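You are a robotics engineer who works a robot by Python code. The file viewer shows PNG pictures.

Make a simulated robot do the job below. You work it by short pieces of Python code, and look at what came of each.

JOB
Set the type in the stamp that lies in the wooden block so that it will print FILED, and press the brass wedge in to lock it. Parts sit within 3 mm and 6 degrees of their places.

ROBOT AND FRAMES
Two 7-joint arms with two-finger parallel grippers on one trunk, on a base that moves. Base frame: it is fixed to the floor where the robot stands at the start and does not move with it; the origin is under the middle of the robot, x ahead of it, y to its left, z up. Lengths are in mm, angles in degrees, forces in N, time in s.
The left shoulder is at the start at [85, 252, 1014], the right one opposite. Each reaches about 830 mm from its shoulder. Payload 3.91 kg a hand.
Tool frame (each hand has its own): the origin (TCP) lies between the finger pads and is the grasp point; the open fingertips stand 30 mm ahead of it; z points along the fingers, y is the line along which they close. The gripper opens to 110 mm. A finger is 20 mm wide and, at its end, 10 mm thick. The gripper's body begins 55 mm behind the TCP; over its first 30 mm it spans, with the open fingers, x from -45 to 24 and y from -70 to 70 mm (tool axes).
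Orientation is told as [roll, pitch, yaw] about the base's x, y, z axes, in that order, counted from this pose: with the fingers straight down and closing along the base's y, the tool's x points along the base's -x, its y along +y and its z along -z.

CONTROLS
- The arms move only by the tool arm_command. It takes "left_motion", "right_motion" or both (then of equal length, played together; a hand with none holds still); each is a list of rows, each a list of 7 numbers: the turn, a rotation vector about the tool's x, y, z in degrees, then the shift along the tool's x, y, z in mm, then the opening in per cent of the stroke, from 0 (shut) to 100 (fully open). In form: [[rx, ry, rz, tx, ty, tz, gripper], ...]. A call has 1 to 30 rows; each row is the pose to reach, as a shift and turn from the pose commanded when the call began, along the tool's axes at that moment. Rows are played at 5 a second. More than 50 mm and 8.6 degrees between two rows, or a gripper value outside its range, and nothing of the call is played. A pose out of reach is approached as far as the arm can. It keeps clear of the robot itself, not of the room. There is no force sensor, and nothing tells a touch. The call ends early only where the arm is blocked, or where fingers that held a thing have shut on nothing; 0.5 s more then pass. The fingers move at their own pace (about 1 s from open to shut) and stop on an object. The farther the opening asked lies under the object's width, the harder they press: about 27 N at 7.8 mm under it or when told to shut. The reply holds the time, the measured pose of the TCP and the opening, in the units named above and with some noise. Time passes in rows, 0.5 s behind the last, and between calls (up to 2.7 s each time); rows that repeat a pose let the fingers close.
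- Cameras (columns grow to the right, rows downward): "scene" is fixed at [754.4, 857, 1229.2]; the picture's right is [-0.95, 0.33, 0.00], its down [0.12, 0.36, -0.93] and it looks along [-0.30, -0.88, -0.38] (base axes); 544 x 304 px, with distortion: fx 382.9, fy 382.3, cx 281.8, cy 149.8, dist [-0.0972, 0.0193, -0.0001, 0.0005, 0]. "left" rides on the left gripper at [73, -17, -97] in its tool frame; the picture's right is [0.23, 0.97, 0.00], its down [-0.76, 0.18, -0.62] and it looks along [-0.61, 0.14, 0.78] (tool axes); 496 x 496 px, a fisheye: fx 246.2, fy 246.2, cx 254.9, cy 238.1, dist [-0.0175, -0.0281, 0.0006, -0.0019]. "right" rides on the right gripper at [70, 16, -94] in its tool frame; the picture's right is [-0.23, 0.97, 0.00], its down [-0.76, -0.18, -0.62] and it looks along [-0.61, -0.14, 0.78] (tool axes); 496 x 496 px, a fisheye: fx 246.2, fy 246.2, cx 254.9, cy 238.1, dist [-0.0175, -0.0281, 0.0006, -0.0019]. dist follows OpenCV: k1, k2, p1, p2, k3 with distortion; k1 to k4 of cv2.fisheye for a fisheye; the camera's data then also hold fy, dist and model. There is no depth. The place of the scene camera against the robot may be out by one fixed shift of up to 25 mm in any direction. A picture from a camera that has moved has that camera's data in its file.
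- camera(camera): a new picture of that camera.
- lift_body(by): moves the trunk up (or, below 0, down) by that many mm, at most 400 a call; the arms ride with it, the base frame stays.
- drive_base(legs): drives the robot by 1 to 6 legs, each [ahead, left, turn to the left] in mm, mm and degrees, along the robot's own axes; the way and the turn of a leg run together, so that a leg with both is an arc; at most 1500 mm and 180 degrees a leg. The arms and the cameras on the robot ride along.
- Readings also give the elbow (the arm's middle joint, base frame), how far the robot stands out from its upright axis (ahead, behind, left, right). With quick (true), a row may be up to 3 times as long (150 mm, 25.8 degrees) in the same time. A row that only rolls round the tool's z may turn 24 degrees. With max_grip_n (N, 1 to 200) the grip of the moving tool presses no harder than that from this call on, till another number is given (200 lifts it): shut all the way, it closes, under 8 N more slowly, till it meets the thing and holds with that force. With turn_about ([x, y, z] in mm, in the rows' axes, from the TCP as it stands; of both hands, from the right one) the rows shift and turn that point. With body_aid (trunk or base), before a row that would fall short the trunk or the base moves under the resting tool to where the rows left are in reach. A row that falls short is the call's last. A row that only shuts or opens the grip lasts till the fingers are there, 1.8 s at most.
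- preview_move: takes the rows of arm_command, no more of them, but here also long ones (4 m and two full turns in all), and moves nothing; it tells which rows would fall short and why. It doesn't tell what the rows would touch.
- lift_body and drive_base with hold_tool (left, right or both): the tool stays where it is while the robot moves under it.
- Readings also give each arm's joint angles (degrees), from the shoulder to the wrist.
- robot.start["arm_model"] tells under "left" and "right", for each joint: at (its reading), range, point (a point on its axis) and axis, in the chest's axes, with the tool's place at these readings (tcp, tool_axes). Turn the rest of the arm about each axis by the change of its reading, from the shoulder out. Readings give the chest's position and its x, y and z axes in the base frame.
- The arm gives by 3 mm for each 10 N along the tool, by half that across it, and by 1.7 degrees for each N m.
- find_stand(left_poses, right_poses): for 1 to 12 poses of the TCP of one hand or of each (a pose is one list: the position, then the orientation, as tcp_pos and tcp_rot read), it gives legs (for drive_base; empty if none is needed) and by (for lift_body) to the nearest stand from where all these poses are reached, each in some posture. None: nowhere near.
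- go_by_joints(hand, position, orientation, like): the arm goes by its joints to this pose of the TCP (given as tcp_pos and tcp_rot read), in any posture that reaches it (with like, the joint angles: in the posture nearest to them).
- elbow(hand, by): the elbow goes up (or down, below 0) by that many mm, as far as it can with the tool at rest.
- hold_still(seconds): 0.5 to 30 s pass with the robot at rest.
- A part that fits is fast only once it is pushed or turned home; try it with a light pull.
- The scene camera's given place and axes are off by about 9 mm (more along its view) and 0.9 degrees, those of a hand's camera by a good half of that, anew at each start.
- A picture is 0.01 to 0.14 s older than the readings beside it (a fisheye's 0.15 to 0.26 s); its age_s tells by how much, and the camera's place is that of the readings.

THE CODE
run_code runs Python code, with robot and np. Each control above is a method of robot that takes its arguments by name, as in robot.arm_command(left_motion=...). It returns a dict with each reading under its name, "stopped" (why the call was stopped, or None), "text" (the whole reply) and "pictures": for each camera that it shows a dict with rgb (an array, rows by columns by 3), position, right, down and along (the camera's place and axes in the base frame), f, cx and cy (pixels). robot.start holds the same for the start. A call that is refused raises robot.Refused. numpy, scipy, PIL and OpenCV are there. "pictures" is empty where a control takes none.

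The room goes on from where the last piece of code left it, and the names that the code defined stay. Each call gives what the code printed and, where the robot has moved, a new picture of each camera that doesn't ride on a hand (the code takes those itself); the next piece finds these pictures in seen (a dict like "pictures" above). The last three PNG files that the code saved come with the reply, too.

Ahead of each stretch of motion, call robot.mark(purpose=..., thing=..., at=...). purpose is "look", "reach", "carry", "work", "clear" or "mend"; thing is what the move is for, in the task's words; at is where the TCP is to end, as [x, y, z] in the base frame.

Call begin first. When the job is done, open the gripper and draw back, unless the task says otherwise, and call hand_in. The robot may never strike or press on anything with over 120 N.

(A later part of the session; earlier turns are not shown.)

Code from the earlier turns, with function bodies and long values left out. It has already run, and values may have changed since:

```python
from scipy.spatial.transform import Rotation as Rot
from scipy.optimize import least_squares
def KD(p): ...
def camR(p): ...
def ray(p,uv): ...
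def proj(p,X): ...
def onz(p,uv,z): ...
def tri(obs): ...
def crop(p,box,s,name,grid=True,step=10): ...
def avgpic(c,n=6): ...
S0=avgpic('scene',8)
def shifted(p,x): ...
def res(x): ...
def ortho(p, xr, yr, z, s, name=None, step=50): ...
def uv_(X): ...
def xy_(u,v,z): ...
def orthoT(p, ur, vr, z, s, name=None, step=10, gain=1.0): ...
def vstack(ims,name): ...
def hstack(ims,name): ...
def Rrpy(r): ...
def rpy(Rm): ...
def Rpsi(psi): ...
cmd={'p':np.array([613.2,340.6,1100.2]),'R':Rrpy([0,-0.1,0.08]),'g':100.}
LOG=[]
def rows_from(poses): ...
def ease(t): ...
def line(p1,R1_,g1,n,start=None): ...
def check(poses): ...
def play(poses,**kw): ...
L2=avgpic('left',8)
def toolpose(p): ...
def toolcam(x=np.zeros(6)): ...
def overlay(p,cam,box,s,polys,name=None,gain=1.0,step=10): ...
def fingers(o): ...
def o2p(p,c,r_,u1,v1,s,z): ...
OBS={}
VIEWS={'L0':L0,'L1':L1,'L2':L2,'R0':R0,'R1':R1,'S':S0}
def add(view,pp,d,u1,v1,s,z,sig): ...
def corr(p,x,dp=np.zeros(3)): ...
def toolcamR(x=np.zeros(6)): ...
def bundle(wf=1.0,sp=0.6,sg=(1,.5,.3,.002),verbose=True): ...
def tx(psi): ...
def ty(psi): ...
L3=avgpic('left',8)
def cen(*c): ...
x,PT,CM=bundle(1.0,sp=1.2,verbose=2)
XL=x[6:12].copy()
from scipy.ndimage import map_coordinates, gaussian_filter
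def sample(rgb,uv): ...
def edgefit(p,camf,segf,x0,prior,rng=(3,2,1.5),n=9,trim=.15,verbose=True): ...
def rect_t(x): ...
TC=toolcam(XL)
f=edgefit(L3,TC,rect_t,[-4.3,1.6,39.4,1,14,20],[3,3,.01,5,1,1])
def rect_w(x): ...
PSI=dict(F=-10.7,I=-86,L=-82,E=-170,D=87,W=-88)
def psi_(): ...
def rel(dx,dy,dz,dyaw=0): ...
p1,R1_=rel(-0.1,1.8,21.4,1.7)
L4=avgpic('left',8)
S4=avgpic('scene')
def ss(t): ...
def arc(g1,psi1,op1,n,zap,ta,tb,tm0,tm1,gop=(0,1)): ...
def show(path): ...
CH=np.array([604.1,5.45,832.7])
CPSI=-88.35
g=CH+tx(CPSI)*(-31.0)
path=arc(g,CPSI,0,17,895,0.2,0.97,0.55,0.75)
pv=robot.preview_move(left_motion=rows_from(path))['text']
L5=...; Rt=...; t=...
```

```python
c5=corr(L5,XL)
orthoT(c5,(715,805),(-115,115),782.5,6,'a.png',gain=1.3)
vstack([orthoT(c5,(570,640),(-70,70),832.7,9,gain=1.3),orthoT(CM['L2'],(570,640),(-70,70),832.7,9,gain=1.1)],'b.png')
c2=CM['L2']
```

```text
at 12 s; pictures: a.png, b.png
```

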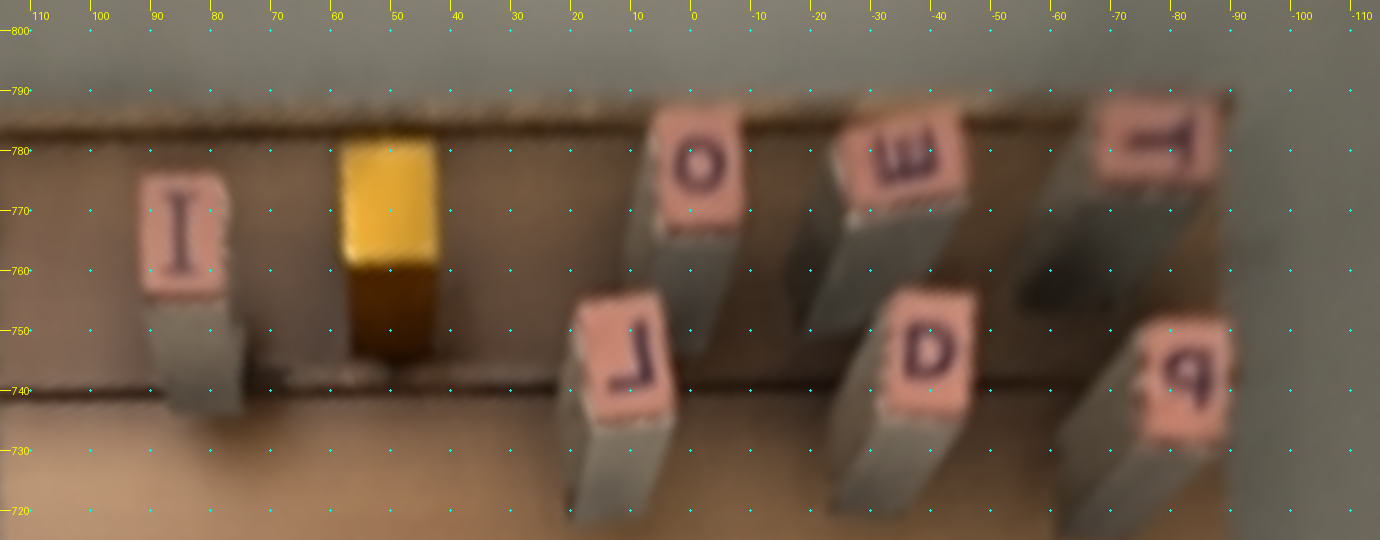

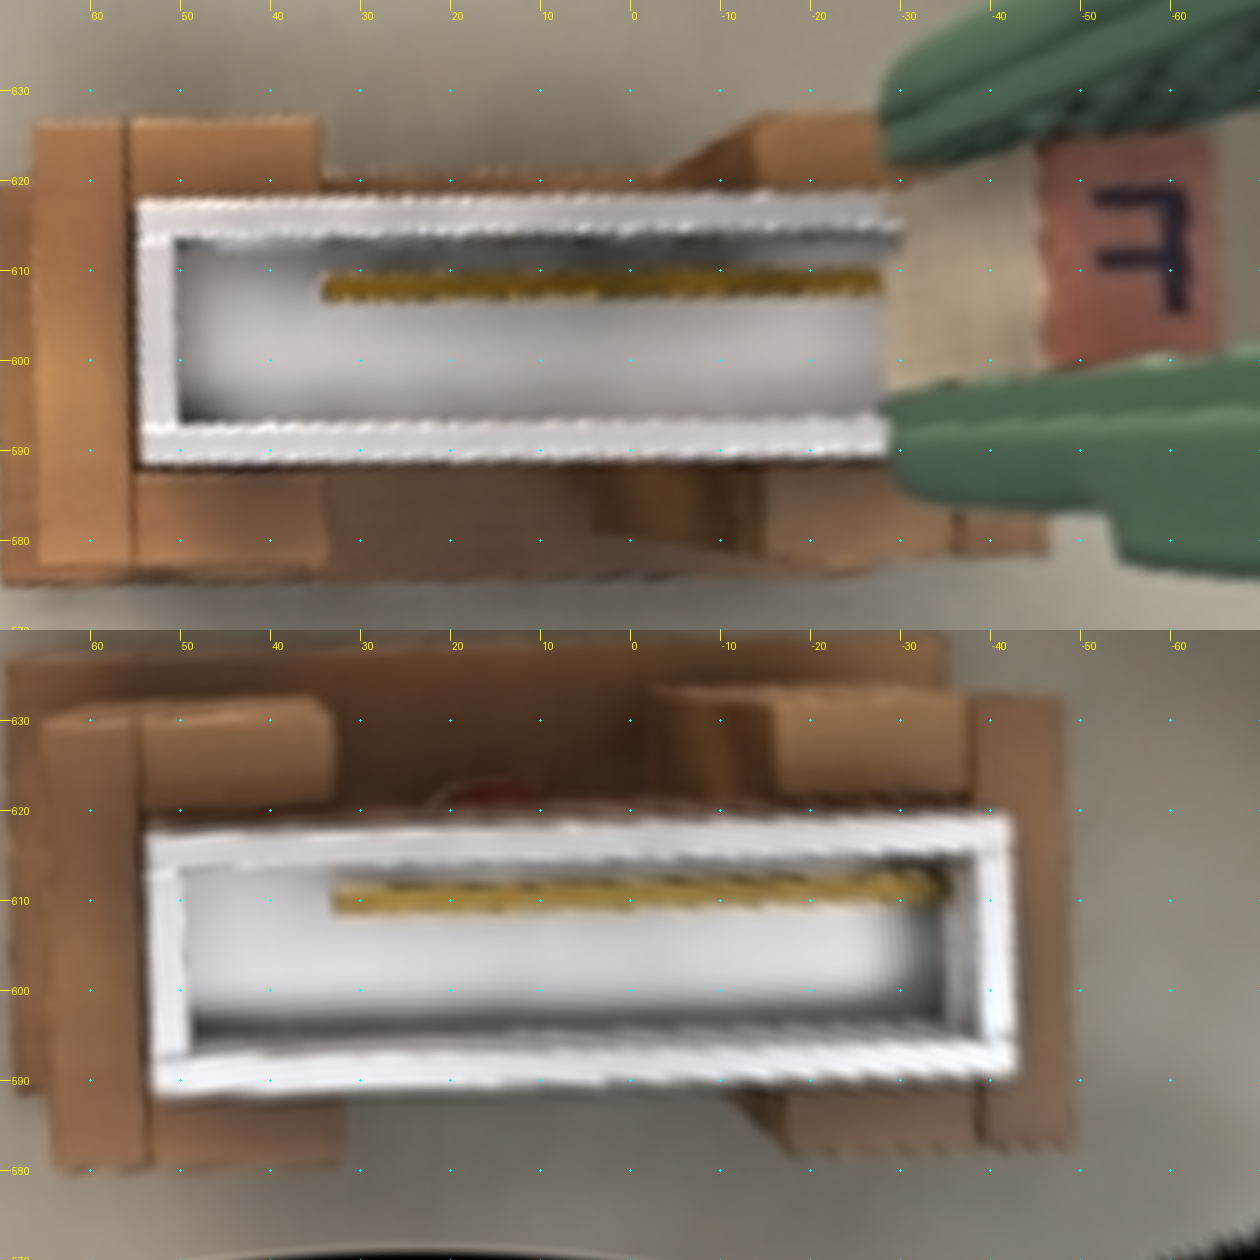

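```python
VIEWS['L5']=L5; VIEWS['L4']=L4
add('L5',c5,dict(I=(183,235),L=(626,355),D=(929,351),P=(1186,377),O=(697,168),E=(903,160),T=(1155,140),W=(390,202)),805,115,6,782.5,.4)
add('L5',c5,dict(FL=(137,199),NL=(141,465),bA=(34,122),bB=(39,563),bC=(1050,553),rib=(324,289)),640,70,9,832.7,.4)
add('L2',c2,dict(bA=(42,90),bB=(52,542),bC=(1076,518),rib=(335,270)),640,70,9,832.7,.5)
w4=edgefit(L4,corr(L4,XL),rect_w,[773,52,777.8,-88,16,20],[3,3,.01,5,1,1]); OBS[('L4','W')]=(proj(corr(L4,XL),xy_(*w4[:3]))[0],.3)
x,PT,CM=bundle(1.0,sp=1.0,verbose=2); XL=x[6:12].copy(); TC=toolcam(XL)
```

```text
fit [774.22  52.4  777.8  -88.66  15.83  20.04] sd [0.09 0.07 0.01 0.74 0.13 0.18] 
  edge res px [ 0.  0. -0. -0.] w [1. 1. 1. 1.]
cost 71.83938167331695 169
S [-30.83 -16.74 -15.37   0.45   0.2   -0.4 ] 
L [ 2.5   1.62  6.62 -0.36  0.18  0.01] [0.5  0.35 1.22 0.12 0.12 0.13] 
R [ 11.32   1.61 -11.21   0.58   0.43  -0.13]
{'L0': array([ 0.44, -0.23,  0.39]), 'L1': array([-0.81,  0.66, -0.56]), 'L2': array([0.75, 2.3 , 2.82]), 'L3': array([-0.22, -1.16,  0.14]), 'L5': array([ 0.01, -0.08, -1.41]), 'L4': array([ 0.24, -1.61, -0.1 ])}
geom [ 0.02 -0.3   0.73] [-0.01 -0.3  -0.25]
fing [-0.06 -0.82  1.26 -2.25  0.54  0.57 -0.24  0.17  0.78  0.51  0.47 -0.69
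 -0.43  1.93 -0.24 -0.71 -0.62 -0.85  0.7  -0.5   0.4  -0.91  0.34  1.21
  0.61  0.97 -0.71 -0.51  1.82 -1.43  1.44 -0.6   0.3  -0.19 -3.74  0.04
 -3.55  0.54  0.29  0.11 -0.35  0.13  0.46 -0.78 -0.54 -0.41]
D [744.8  -38.35 783.38] [0.74 0.7  1.39]
E [776.29 -33.9  783.23] [0.81 0.7  1.38]
F [741.86  52.91 782.75] [0.65 0.63 1.37]
FL [617.42  54.37 832.77] [0.54 0.56 1.48]
FR [620.11 -41.6  833.76] [0.61 0.8  1.6 ]
I [762.87  84.64 783.34] [0.68 0.69 1.36]
L [743.43  11.5  783.38] [0.7  0.62 1.38]
NL [588.18  53.72 833.1 ] [0.57 0.59 1.53]
NR [591.01 -42.63 833.44] [0.62 0.83 1.61]
O [774.7   -0.15 783.46] [0.76 0.69 1.39]
P [741.06 -81.14 782.79] [0.79 0.77 1.44]
T [779.47 -75.75 783.25] [0.9  0.81 1.44]
W [773.13  50.79 778.49] [0.71 0.65 1.34]
bA [629.44  67.43 819.01] [0.6  0.65 2.21]
bB [576.72  66.06 823.51] [0.75 0.63 3.03]
bC [577.4  -58.   814.78] [0.65 1.56 2.63]
bNL [566.97  79.77 751.63] [0.96 1.11 1.78]
rib [608.74  32.89 823.84] [0.58 0.61 2.31]
tNL [705.8  122.24 758.06] [1.   1.18 1.73]
at 12 s; pictures: none, as the robot has not moved
```

```python
def chan_pt(x,a,b,dz=0): # x: x0 (left inner end), y at tool x=0, z, yaw, wi, t ; a along channel from left inner end (negative inward), b across
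    an=np.radians(x[3]); ex=np.array([np.cos(an),np.sin(an),0]); ey=np.array([-np.sin(an),np.cos(an),0])
    return np.array([0,x[1],x[2]+dz])+ex*(x[0]+a)+ey*b
def chan_segs(length):
    def f(x):
        h=x[4]/2;t=x[5]; P=lambda a,b: chan_pt(x,a,b)
        return [[P(0,-h-t),P(-length,-h-t)],[P(0,-h),P(-length,-h)],[P(0,h),P(-length,h)],[P(0,h+t),P(-length,h+t)],[P(t,-h),P(t,h)],[P(0,-h+1),P(0,h-1)]]
    return f
def box_t(cx,cy,ztop,h,w=14,l=20,yaw=0):
    a=rect_t([cx,cy,ztop,yaw,w,l]); b=rect_t([cx,cy,ztop+h,yaw,w,l]); return a+[b[0]]+[[a[0][0],b[0][0]],[a[0][1],b[0][1]]]
for zz in (51,52.8,54.5):
    ch=edgefit(L5,TC,chan_segs(76),[75,-0.8,zz,0,21,4],[3,3,.01,3,1,1],n=21,trim=.04)
ch=edgefit(L5,TC,chan_segs(76),[75,-0.8,52.8,0,21,4],[3,3,.01,3,1,1],n=21,trim=.04,verbose=False)
# the whole stamp in L2
def stamp_w(x):
    return rect_w([x[0],x[1],x[2],x[3],x[4],x[5]])+rect_w([x[0],x[1],x[2],x[3],x[4]+2*x[6],x[5]+2*x[6]])
st=edgefit(L2,CM['L2'],stamp_w,[604.2,6,833.2,-88.4,87.5,21,4],[3,3,.01,3,2,1,1],rng=(2,1.5,1.5),n=15,trim=.08)
overlay(L5,TC,(215,60,320,250),6,chan_segs(76)(ch),'a.png',gain=1.4)
hstack([overlay(L5,TC,(222,175,282,250),12,box_t(-4.2,0,18,26.3),gain=1.6),crop(L5['rgb']*1.6,(222,175,282,250),12,None)],'b.png')
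```

```text
fit [74.77 -2.04 51.    0.91 20.16  4.25] sd [0.05 0.06 0.01 0.08 0.08 0.05] 
  edge res px [-0.08  0.08 -0.07  0.06 -0.14  0.14] w [1. 1. 1. 1. 1. 1.]
fit [74.76 -1.86 52.8   0.93 20.4   4.31] sd [0.05 0.06 0.01 0.08 0.08 0.05] 
  edge res px [-0.1   0.09 -0.06  0.05 -0.15  0.16] w [1. 1. 1. 1. 1. 1.]
fit [74.76 -1.69 54.5   0.93 20.65  4.36] sd [0.05 0.06 0.01 0.08 0.08 0.05] 
  edge res px [-0.09  0.08 -0.05  0.06 -0.15  0.15] w [1. 1. 1. 1. 1. 1.]
fit [604.12   5.86 833.2  -88.66  88.31  21.13   4.  ] sd [0.06 0.05 0.01 0.13 0.12 0.13 0.07] 
  edge res px [ 0.05 -0.03 -0.12  0.14 -0.02  0.03  0.11 -0.14] w [1. 1. 1. 1. 1. 1. 1. 1.]
at 12 s; pictures: a.png, b.png
```

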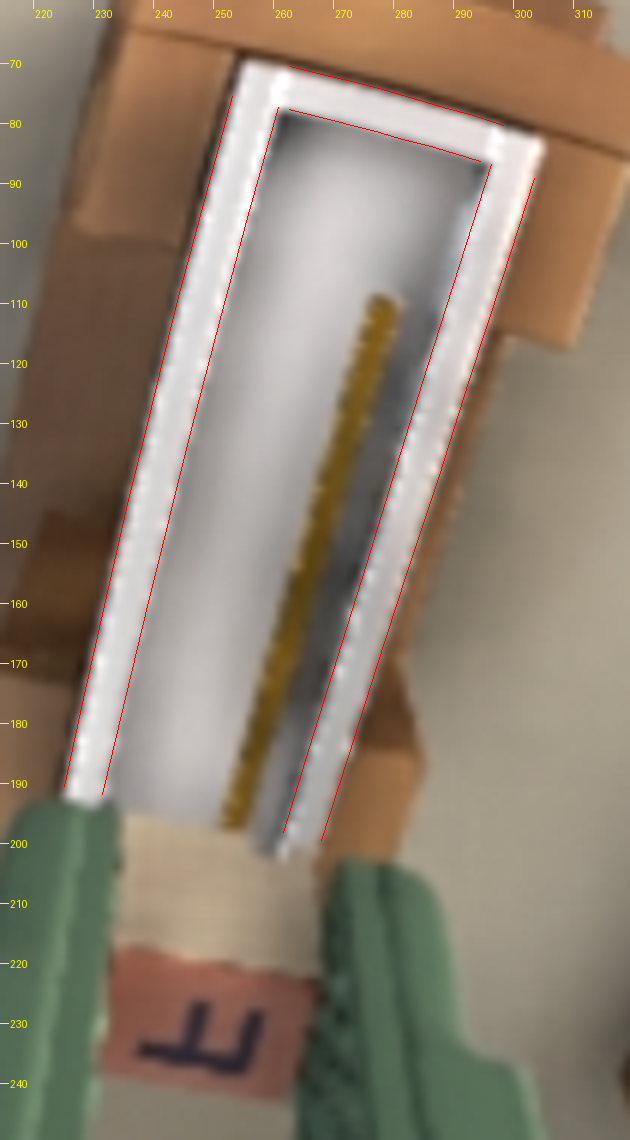

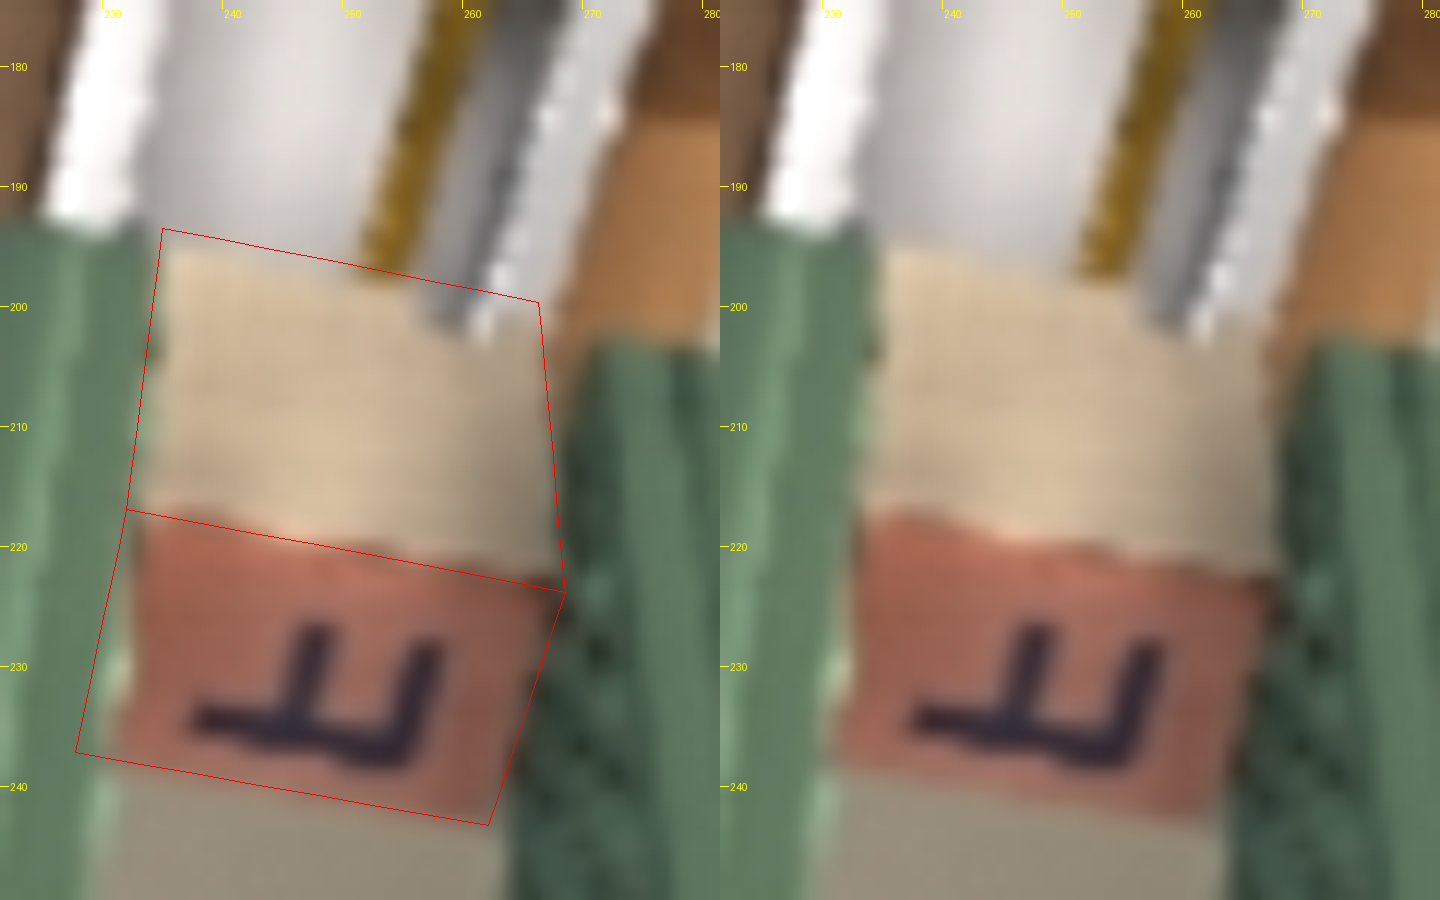

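```python
p1,R1_=rel(0,-1.9,6.5,0.85)
r=play(line(p1,R1_,0,2))
L6=avgpic('left',8)
ch=edgefit(L6,TC,chan_segs(70),[75,0,46.5,0,20.5,4.3],[3,3,.01,3,1,1],n=21,trim=.04)
hstack([overlay(L6,TC,(222,175,282,250),12,box_t(-4.6,0,18,26.3),gain=1.6),crop(L6['rgb']*1.6,(222,175,282,250),12,None)],'b.png')
```

```text
stopped None t 12.5 cmd [603.09 -25.59 879.5 ] [  0.    0.  -89.2] meas [603.37 -25.62 879.1 ] [  0.1   0.1 -89. ] open 19.1
fit [75.46  1.35 46.5  -0.4  20.55  4.29] sd [0.05 0.07 0.01 0.08 0.07 0.05] 
  edge res px [-0.09  0.11 -0.05  0.05 -0.14  0.15] w [1.   0.97 1.   1.   1.   1.  ]
at 13 s; pictures: scene, b.png
```

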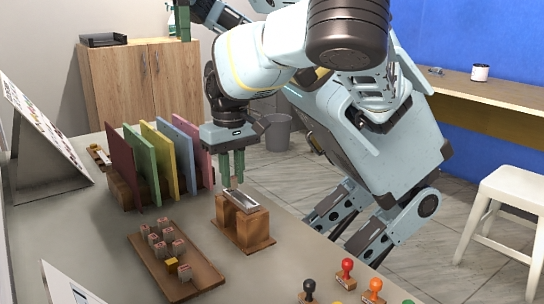

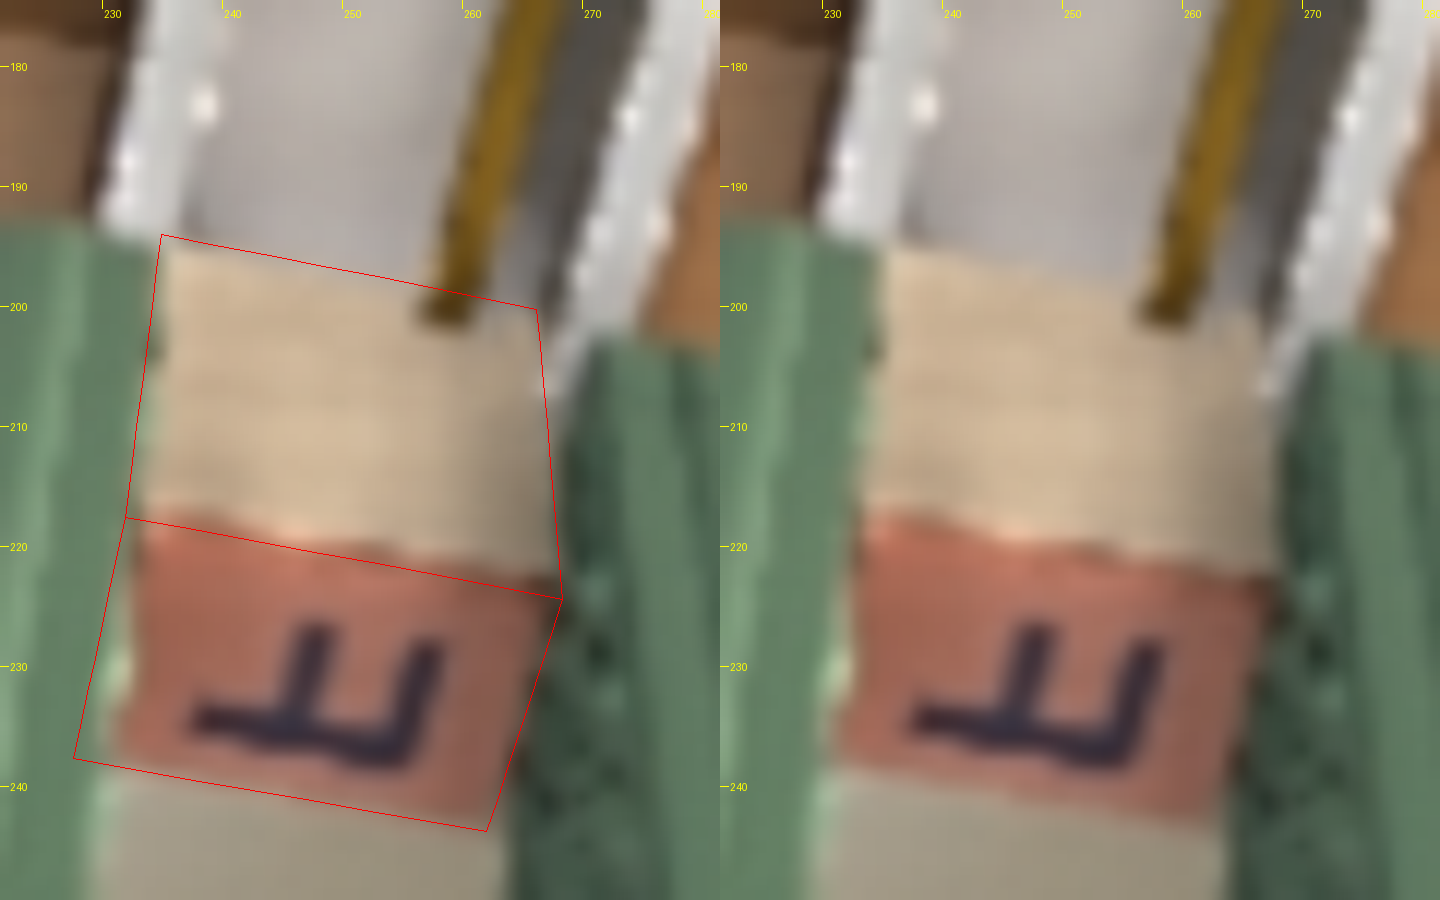

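```python
for i in range(2):
    L6b=avgpic('left',6); t,Rt=toolpose(L6b); print(uv_(t),rpy(Rt)-[0,0,16.5],L6b['age_s'])
    ch=edgefit(L6b,TC,chan_segs(70),[75,1,46.5,0,20.5,4.3],[3,3,.01,3,1,1],n=21,trim=.04)
t,Rt=toolpose(L6); print(uv_(t),rpy(Rt)-[0,0,16.5])
AM=robot.start['arm_model']['left']
def fk(rd):
    q=np.array(rd['left_joint angles']); Rm=np.eye(3); t=np.zeros(3)
    for i in range(7):
        a=np.array(AM['axis'][i]); a=a/np.linalg.norm(a); pt=np.array(AM['point'][i]); Ri=Rot.from_rotvec(a*np.radians(q[i]-AM['at'][i])).as_matrix()
        t=t+Rm@(pt-Ri@pt); Rm=Rm@Ri
    C=np.array(rd['chest axes']).T
    return np.array(rd['chest position'])+C@(t+Rm@np.array(AM['tcp'])), C@Rm@np.array(AM['tool_axes']).T
for c,rd in LOG:
    p,Rm=fk(rd); print(uv_(c['p']),'fk',uv_(p)-uv_(c['p']),rpy(Rm)-rpy(c['R']),'meas',uv_(rd['left_tcp_pos'])-uv_(c['p']),rd['chest position'],rd['left_joint angles'])
```

```text
[602.06 -24.01 879.16] [ -0.05   0.25 -89.15] 0.197
fit [75.46  1.33 46.5  -0.39 20.55  4.29] sd [0.05 0.07 0.01 0.08 0.07 0.05] 
  edge res px [-0.09  0.1  -0.05  0.05 -0.14  0.15] w [1.   0.97 1.   1.   1.   1.  ]
[602.06 -24.01 879.16] [ -0.05   0.25 -89.15] 0.197
fit [75.46  1.34 46.5  -0.4  20.56  4.29] sd [0.05 0.07 0.01 0.08 0.07 0.05] 
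  edge res px [-0.09  0.1  -0.05  0.05 -0.14  0.15] w [1.   0.97 1.   1.   1.   1.  ]
[602.06 -24.01 879.16] [ -0.05   0.25 -89.15]
[715.  45. 925.] fk [ 0.51  1.66 -0.65] [ 0.21  0.09 -0.13] meas [ 0.96  1.05 -1.2 ] [279.0, -40.4, 1025.5] [3.0, 135.3, 33.3, 115.5, 122.0, -68.9, 53.0]
[737.06  51.39 823.  ] fk [ 1.46  1.69 -0.53] [-0.07  0.07  0.41] meas [ 1.66  2.83 -0.4 ] [279.0, -40.3, 1025.2] [-11.1, 135.2, 31.1, 113.6, 111.2, -57.9, 53.6]
[737.47  53.15 801.6 ] fk [1.48 0.57 0.52] [-0.09 -0.08  0.19] meas [0.39 1.33 0.6 ] [279.0, -40.4, 1025.2] [-13.7, 135.5, 30.5, 113.5, 108.9, -55.4, 52.8]
[604.99 -25.54 886.  ] fk [ 2.61 -0.45  1.62] [ 0.06 -0.08  0.14] meas [0.39 1.09 0.1 ] [280.1, -40.6, 1025.0] [-10.0, 137.1, 53.5, 133.8, 112.2, -67.4, 4.2]
[603.09 -25.59 879.5 ] fk [ 1.37 -0.19  0.55] [-0.06  0.15  0.13] meas [ 0.28 -0.03 -0.4 ] [280.0, -40.6, 1024.8] [-10.7, 137.5, 53.0, 134.5, 111.1, -66.6, 4.4]
at 13 s; pictures: none, as the robot has not moved
```

```python
r=robot.hold_still(seconds=0.5); print(r['time_s'],uv_(r['left_tcp_pos']),r['left_joint angles'],uv_(fk(r)[0]))
L6b=avgpic('left',6); t,Rt=toolpose(L6b); print(uv_(t),rpy(Rt)-[0,0,16.5],L6b['age_s'])
ch=edgefit(L6b,TC,chan_segs(70),[75,1,46.5,0,20.5,4.3],[3,3,.01,3,1,1],n=21,trim=.04)
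```

```text
13.0 [603.53 -25.77 879.2 ] [-10.7, 137.5, 53.0, 134.5, 111.1, -66.5, 4.4] [604.45 -26.11 880.05]
[602.26 -24.19 879.29] [ -0.04   0.23 -89.13] 0.173
fit [76.05  1.53 46.5  -0.37 20.68  4.31] sd [0.05 0.07 0.01 0.09 0.08 0.05] 
  edge res px [-0.09  0.04 -0.06  0.07 -0.14  0.17] w [1.   0.98 1.   1.   1.   1.  ]
at 13 s; pictures: scene
```

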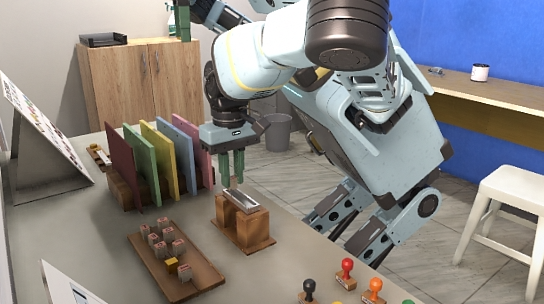

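```python
p1,R1_=rel(0.9,1.35,0,-0.3)
r=play([(p1,R1_,0)]*2)
L7=avgpic('left',6)
ch=edgefit(L7,TC,chan_segs(70),[75,0,45.5,0,20.5,4.3],[3,3,.01,3,1,1],n=21,trim=.04)
hstack([overlay(L7,TC,(222,175,282,250),12,box_t(-4.6,0,18,26.3),gain=1.6),crop(L7['rgb']*1.6,(222,175,282,250),12,None)],'b.png')
```

```text
stopped None t 13.5 cmd [604.43 -24.67 879.5 ] [  0.    0.  -88.9] meas [604.38 -23.63 880.5 ] [  0.1   0.1 -89. ] open 19.1
fit [75.6   1.05 45.5  -0.42 20.47  4.31] sd [0.05 0.07 0.01 0.08 0.07 0.05] 
  edge res px [-0.09  0.1  -0.04  0.04 -0.13  0.14] w [1.   0.96 1.   1.   1.   1.  ]
at 14 s; pictures: scene, b.png
```

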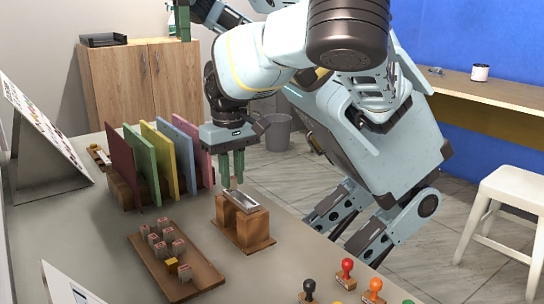

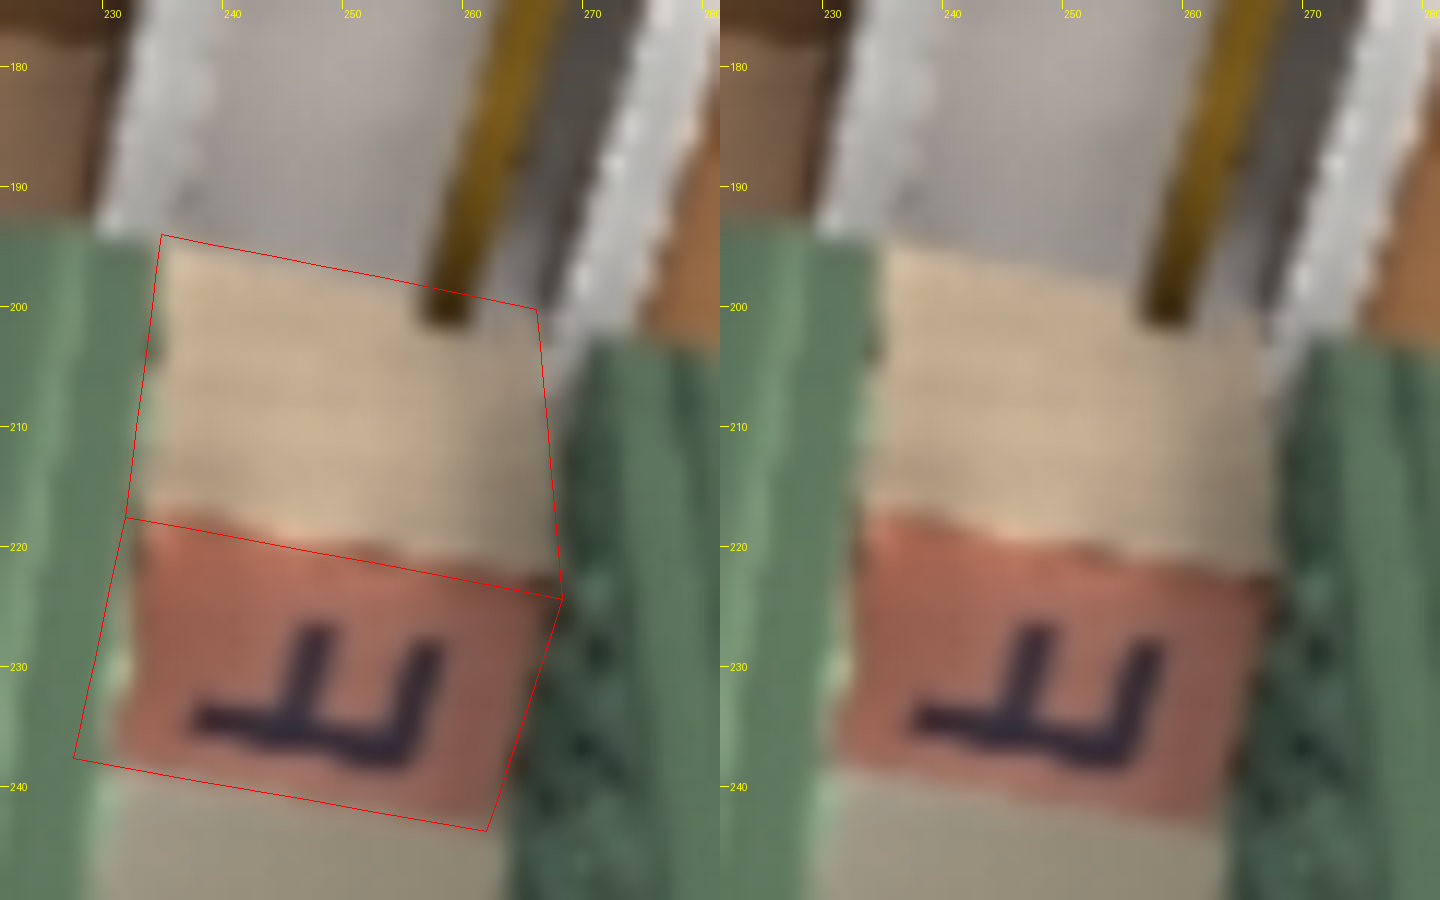

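```python
L7a=avgpic('left',3)
ch=edgefit(L7a,TC,chan_segs(70),[75,0,45.5,0,20.5,4.3],[3,3,.01,3,1,1],n=21,trim=.04)
r=robot.hold_still(seconds=0.5); print(r['time_s'],uv_(r['left_tcp_pos']),r['left_joint angles'],uv_(fk(r)[0]))
L7=avgpic('left',6); t,Rt=toolpose(L7); print(uv_(t),rpy(Rt)-[0,0,16.5])
ch=edgefit(L7,TC,chan_segs(70),[75,0,45.5,0,20.5,4.3],[3,3,.01,3,1,1],n=21,trim=.04)
hstack([overlay(L7,TC,(222,175,282,250),12,box_t(-4.6,0,18,26.3),gain=1.6),crop(L7['rgb']*1.6,(222,175,282,250),12,None)],'b.png')
```

```text
fit [75.6   1.05 45.5  -0.42 20.47  4.31] sd [0.05 0.07 0.01 0.08 0.07 0.05] 
  edge res px [-0.1   0.1  -0.04  0.04 -0.15  0.15] w [1.   0.96 1.   1.   1.   1.  ]
14.0 [604.45 -23.75 880.6 ] [-10.6, 137.2, 52.9, 134.4, 111.0, -66.7, 4.1] [606.02 -24.8  880.59]
[602.92 -23.41 879.57] [ -0.09   0.16 -89.18]
fit [74.47  0.06 45.5  -0.35 20.51  4.3 ] sd [0.05 0.07 0.01 0.08 0.07 0.05] 
  edge res px [-0.05  0.04 -0.03  0.04 -0.08  0.1 ] w [1. 1. 1. 1. 1. 1.]
at 14 s; pictures: scene, b.png
```

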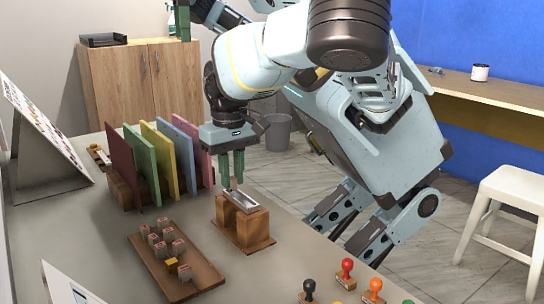

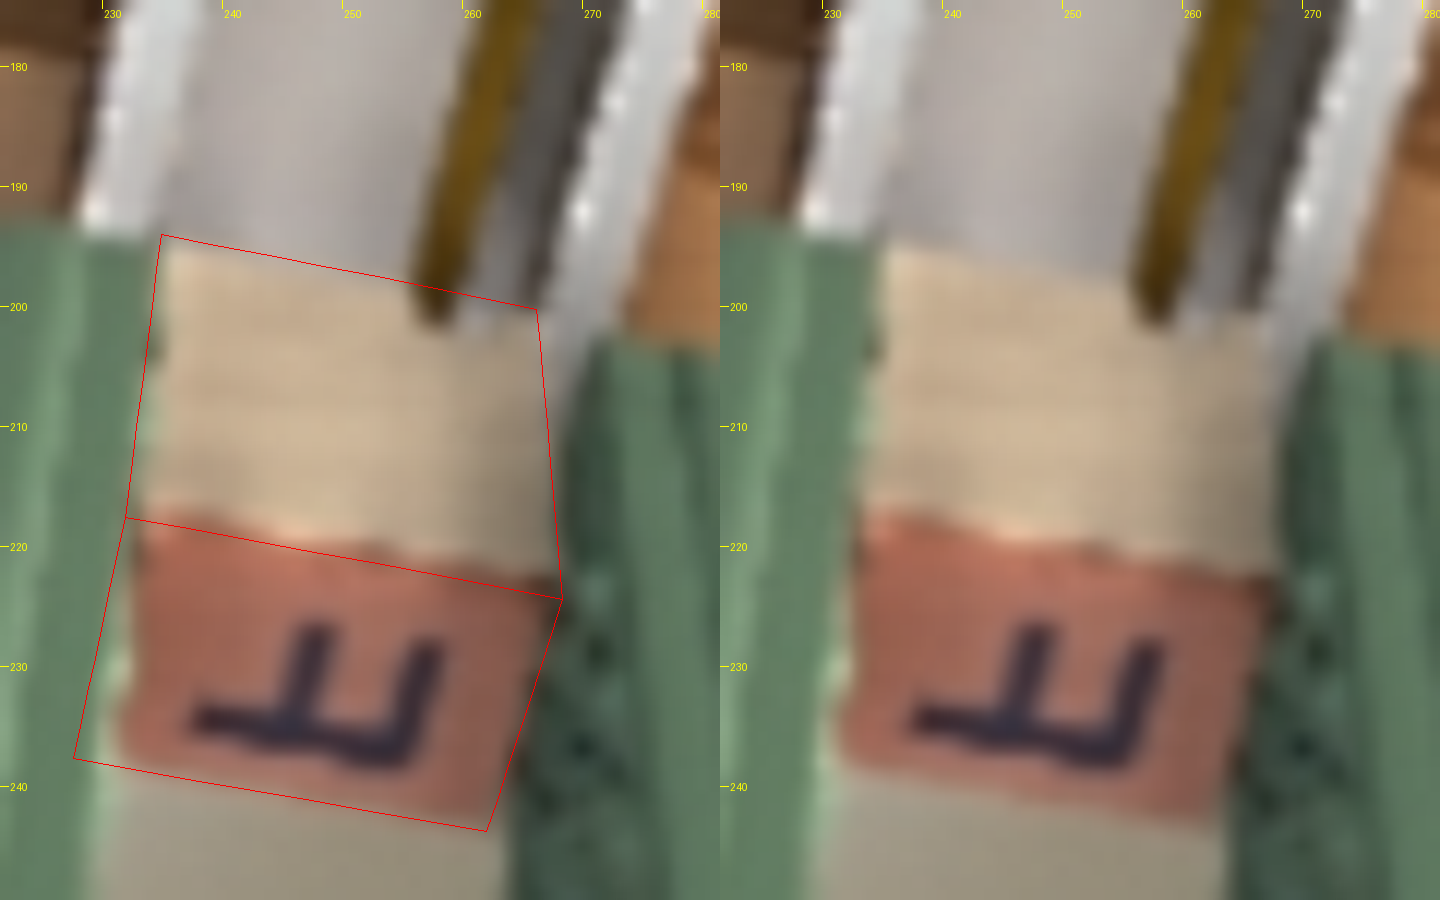

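```python
def settle(n=6):
    r=robot.hold_still(seconds=0.5); print('settled t',r['time_s'],'meas-cmd',uv_(r['left_tcp_pos'])-uv_(cmd['p']),'fk-cmd',uv_(fk(r)[0])-uv_(cmd['p']),'open',r['left_opening'])
    return avgpic('left',n)
p1,R1_=rel(-0.3,0,5.5,0)
r=play(line(p1,R1_,0,3))
L8=settle()
ch=edgefit(L8,TC,chan_segs(66),[75,0,40,0,20.5,4.3],[3,3,.01,3,1,1],n=21,trim=.04)
hstack([overlay(L8,TC,(222,175,282,250),12,box_t(-4.6,0,18,26.3),gain=1.6),crop(L8['rgb']*1.6,(222,175,282,250),12,None)],'b.png')
S8=avgpic('scene'); crop(S8['rgb'],(200,150,280,230),12,'c.png')
```

```text
stopped None t 14.9 cmd [604.44 -24.97 874.  ] [  0.    0.  -88.9] meas [605.18 -24.8  873.9 ] [  0.1   0.  -89. ] open 19.1
settled t 15.4 meas-cmd [0.67 0.3  0.  ] fk-cmd [ 2.23 -0.14  0.17] open 19.1
fit [74.95  0.12 40.   -0.6  20.61  4.34] sd [0.04 0.07 0.01 0.09 0.07 0.04] 
  edge res px [-0.06  0.07 -0.03  0.05 -0.09  0.1 ] w [1.   0.97 1.   1.   1.   1.  ]
at 15 s; pictures: scene, b.png, c.png
```

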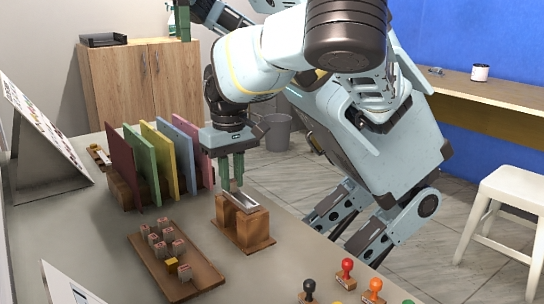

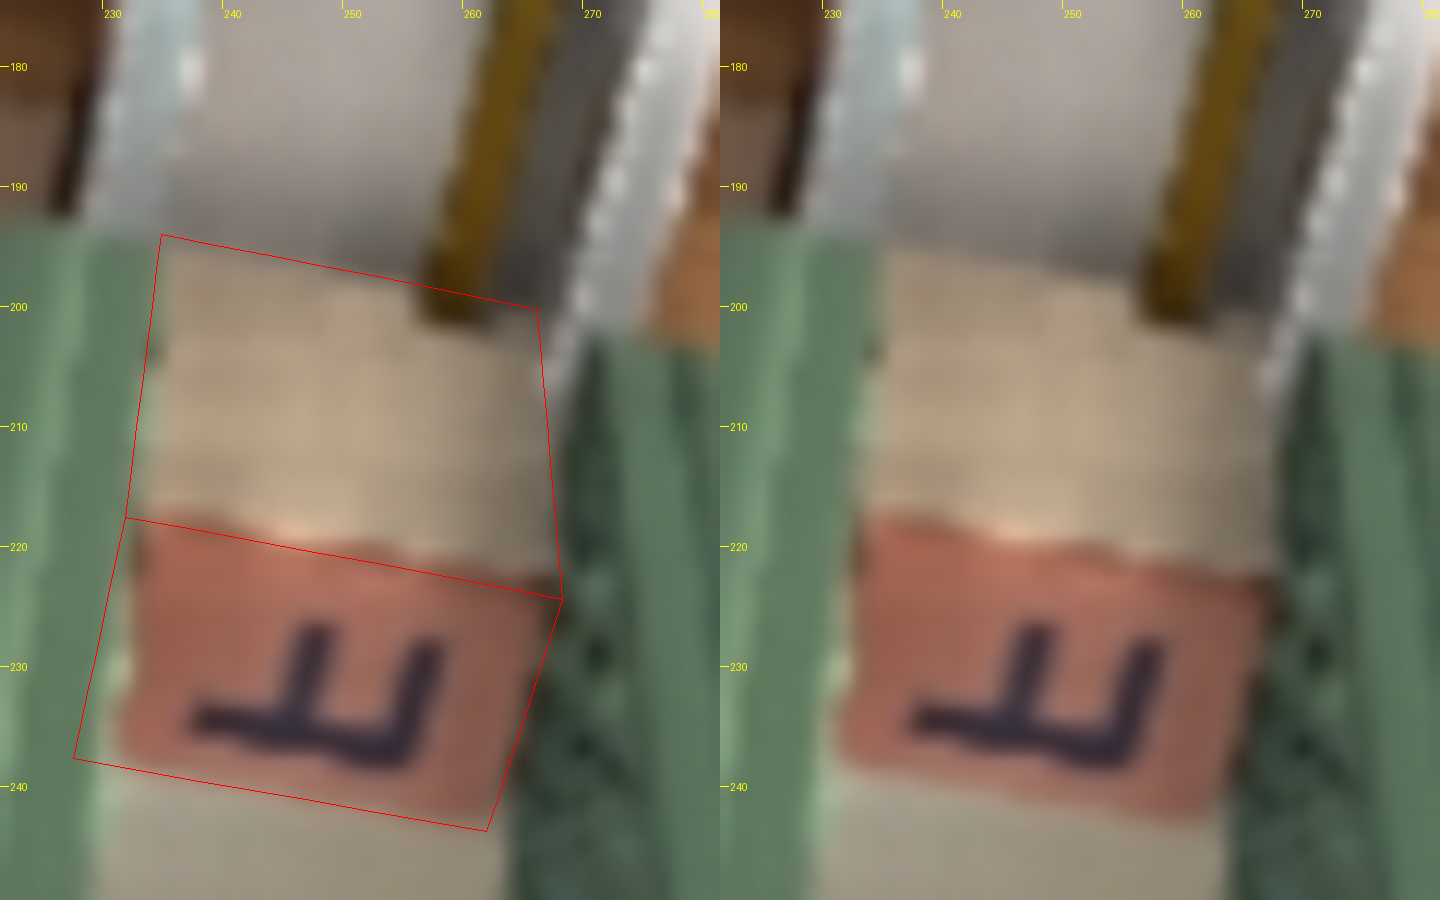

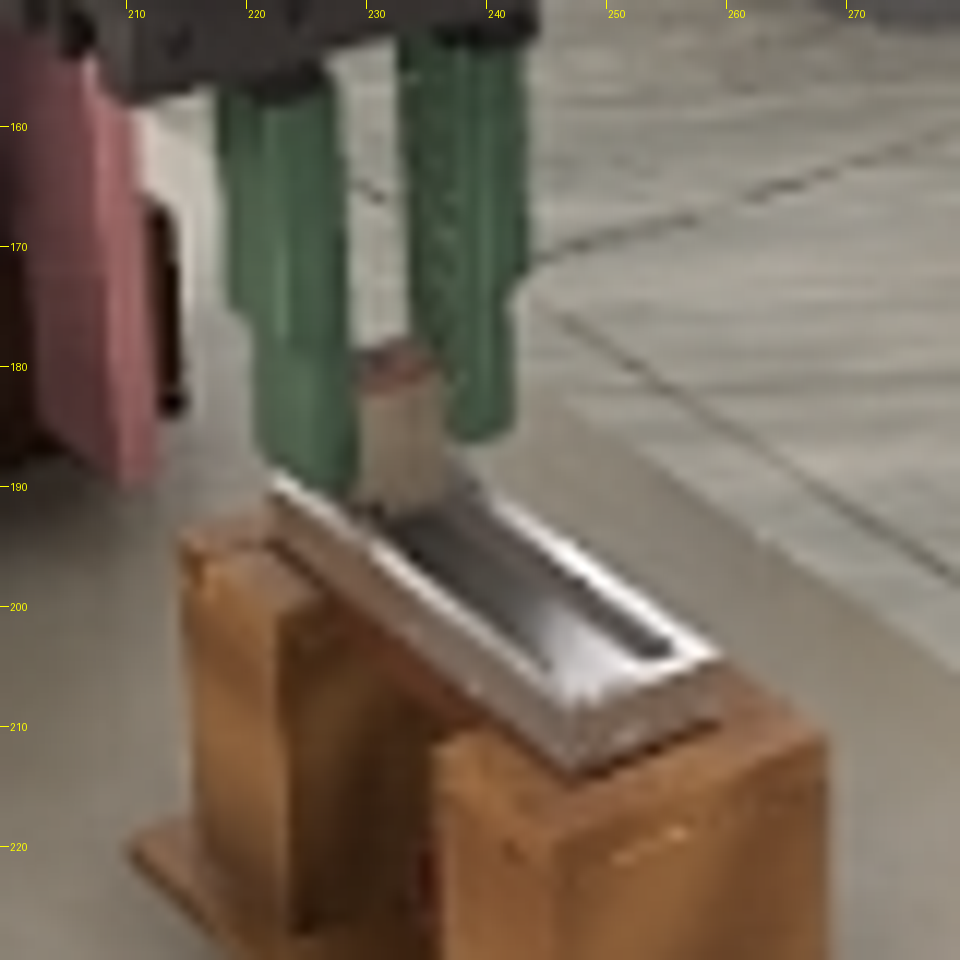

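```python
pa,Ra=rel(-1.2,0,1.8,0); p1,R1_=rel(-1.5,0,4.8,0)
r=play([(pa,Ra,0)]+line(p1,R1_,0,2,start=(pa,Ra,0)))
L9=settle()
WO=29.1
def chanfit(p,length,z0,x0=75,y0=0,verbose=False):
    ch=edgefit(p,TC,chan_segs(length),[x0,y0,z0,0,20.5,4.3],[3,3,.01,3,1,1],n=21,trim=.04,verbose=verbose)
    k=WO/(ch[4]+2*ch[5]); c=TC['position']; q=c+(np.array([ch[0],ch[1],ch[2]])-c)*k
    print('channel',ch,'by width: x0,y,z',q); return ch
ch=chanfit(L9,64,35,76.4)
hstack([overlay(L9,TC,(222,175,282,250),12,box_t(-4.6,0,18,26.3),gain=1.6),crop(L9['rgb']*1.6,(222,175,282,250),12,None)],'b.png')
S9=avgpic('scene'); crop(S9['rgb'],(200,150,280,230),12,'c.png')
_=chanfit(L8,66,40);_=chanfit(L7,66,45.5);_=chanfit(L6b,66,45.5,76,1.4)
```

```text
stopped None t 16.4 cmd [604.47 -26.47 869.2 ] [  0.    0.  -88.9] meas [605.38 -25.17 866.3 ] [  0.1   0.1 -89. ] open 19.1
settled t 16.9 meas-cmd [ 0.89  1.2  -2.9 ] fk-cmd [ 2.14  0.15 -0.61] open 19.1
channel [76.38  0.08 35.   -0.48 20.77  4.27] by width: x0,y,z [76.37 -0.03 34.14]
channel [74.95  0.12 40.   -0.6  20.61  4.34] by width: x0,y,z [74.95  0.01 39.13]
channel [74.46  0.08 45.5  -0.34 20.47  4.32] by width: x0,y,z [74.46  0.07 45.46]
channel [76.04  1.4  45.5  -0.38 20.54  4.3 ] by width: x0,y,z [76.04  1.38 45.35]
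at 17 s; pictures: scene, b.png, c.png
```

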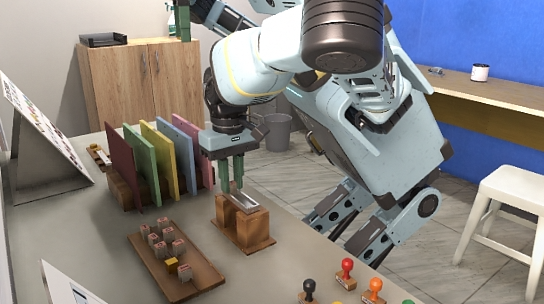

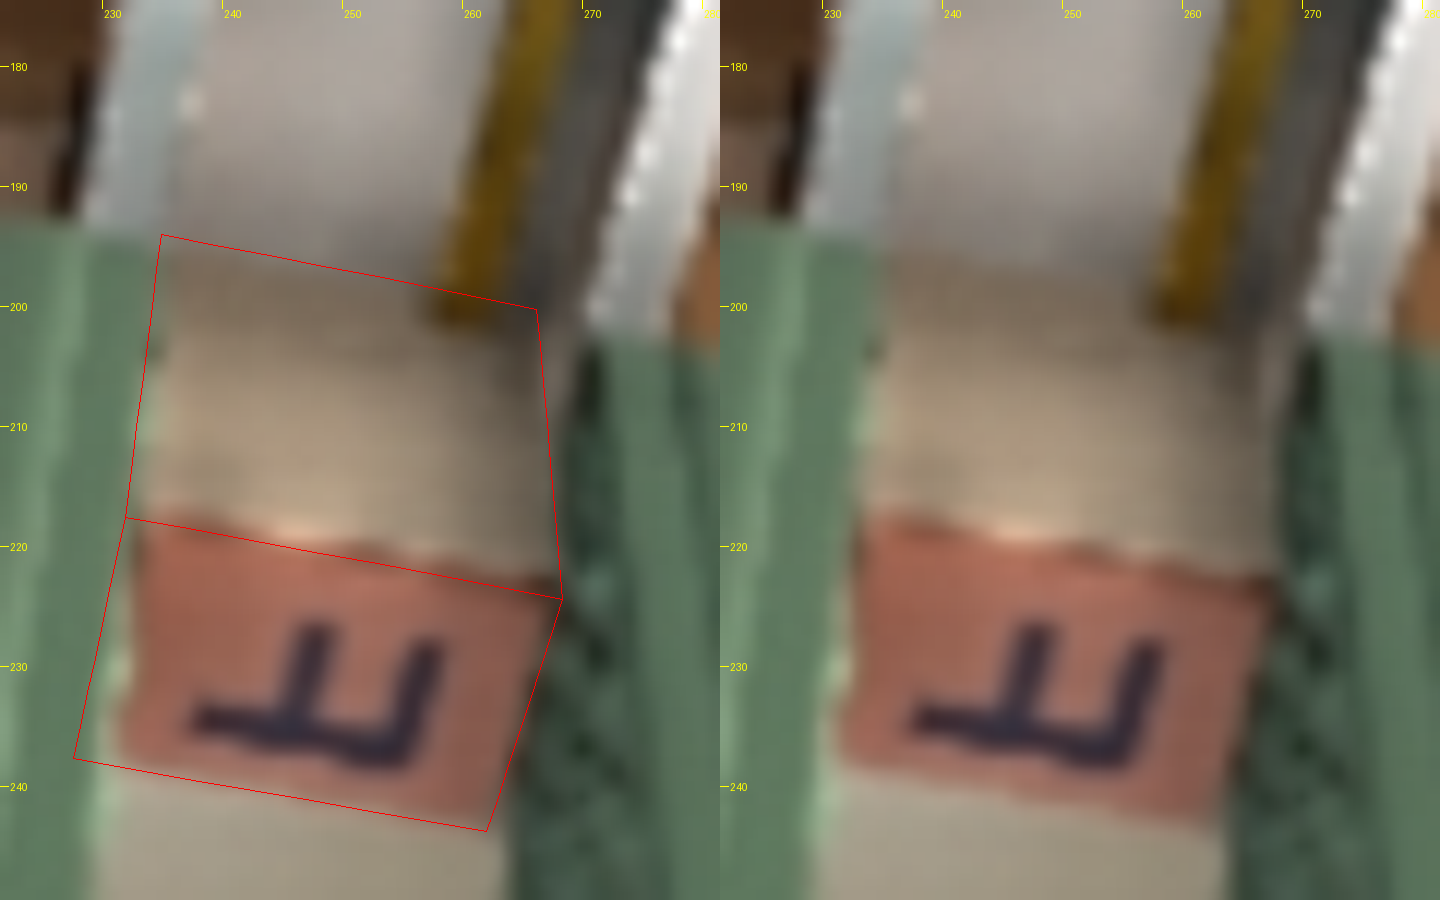

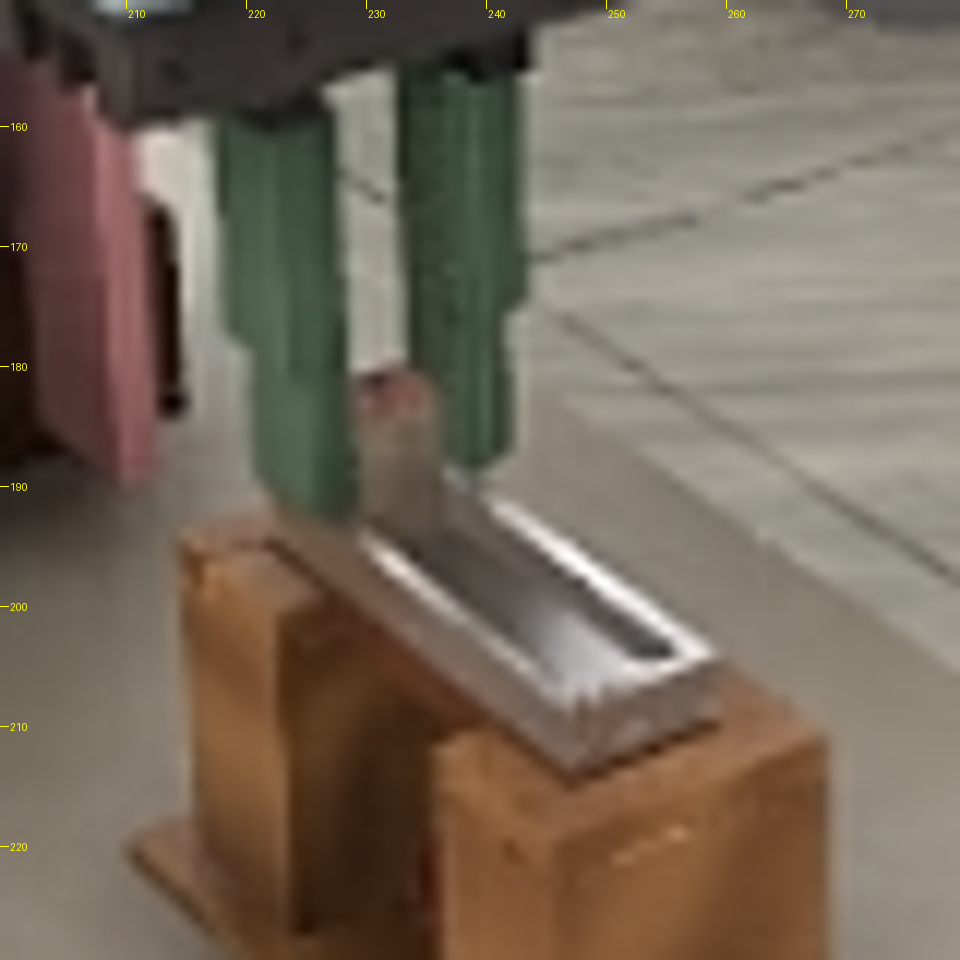

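```python
PLACE={'F':(dict(cmd),ch.copy())}
robot.mark(purpose='clear',thing='type F',at=[float(a) for a in cmd['p']+[0,0,25]])
r=play([(cmd['p'],cmd['R'],28/1.1)])
L10=avgpic('left',6)
ch=chanfit(L10,64,34.2,76.4)
hstack([crop(L9['rgb']*1.6,(222,175,282,250),12,None),crop(L10['rgb']*1.6,(222,175,282,250),12,None)],'b.png')
hstack([crop(S0['rgb']*1.3,(170,255,200,290),20,None,step=5),crop(S9['rgb']*1.3,(170,255,200,290),20,None,step=5)],'a.png')
R9=avgpic('right',8)
hstack([crop(L10['rgb']*1.6,(405,95,470,175),10,None),crop(R9['rgb']*1.3,(400,110,440,150),16,None)],'c.png')
```

```text
stopped None t 17.5 cmd [604.47 -26.47 869.2 ] [  0.    0.  -88.9] meas [605.35 -25.27 866.3 ] [  0.    0.2 -88.4] open 28.1
channel [76.34  0.09 34.2  -0.04 20.57  4.26] by width: x0,y,z [76.34  0.09 34.23]
at 18 s; pictures: scene, b.png, a.png, c.png
```

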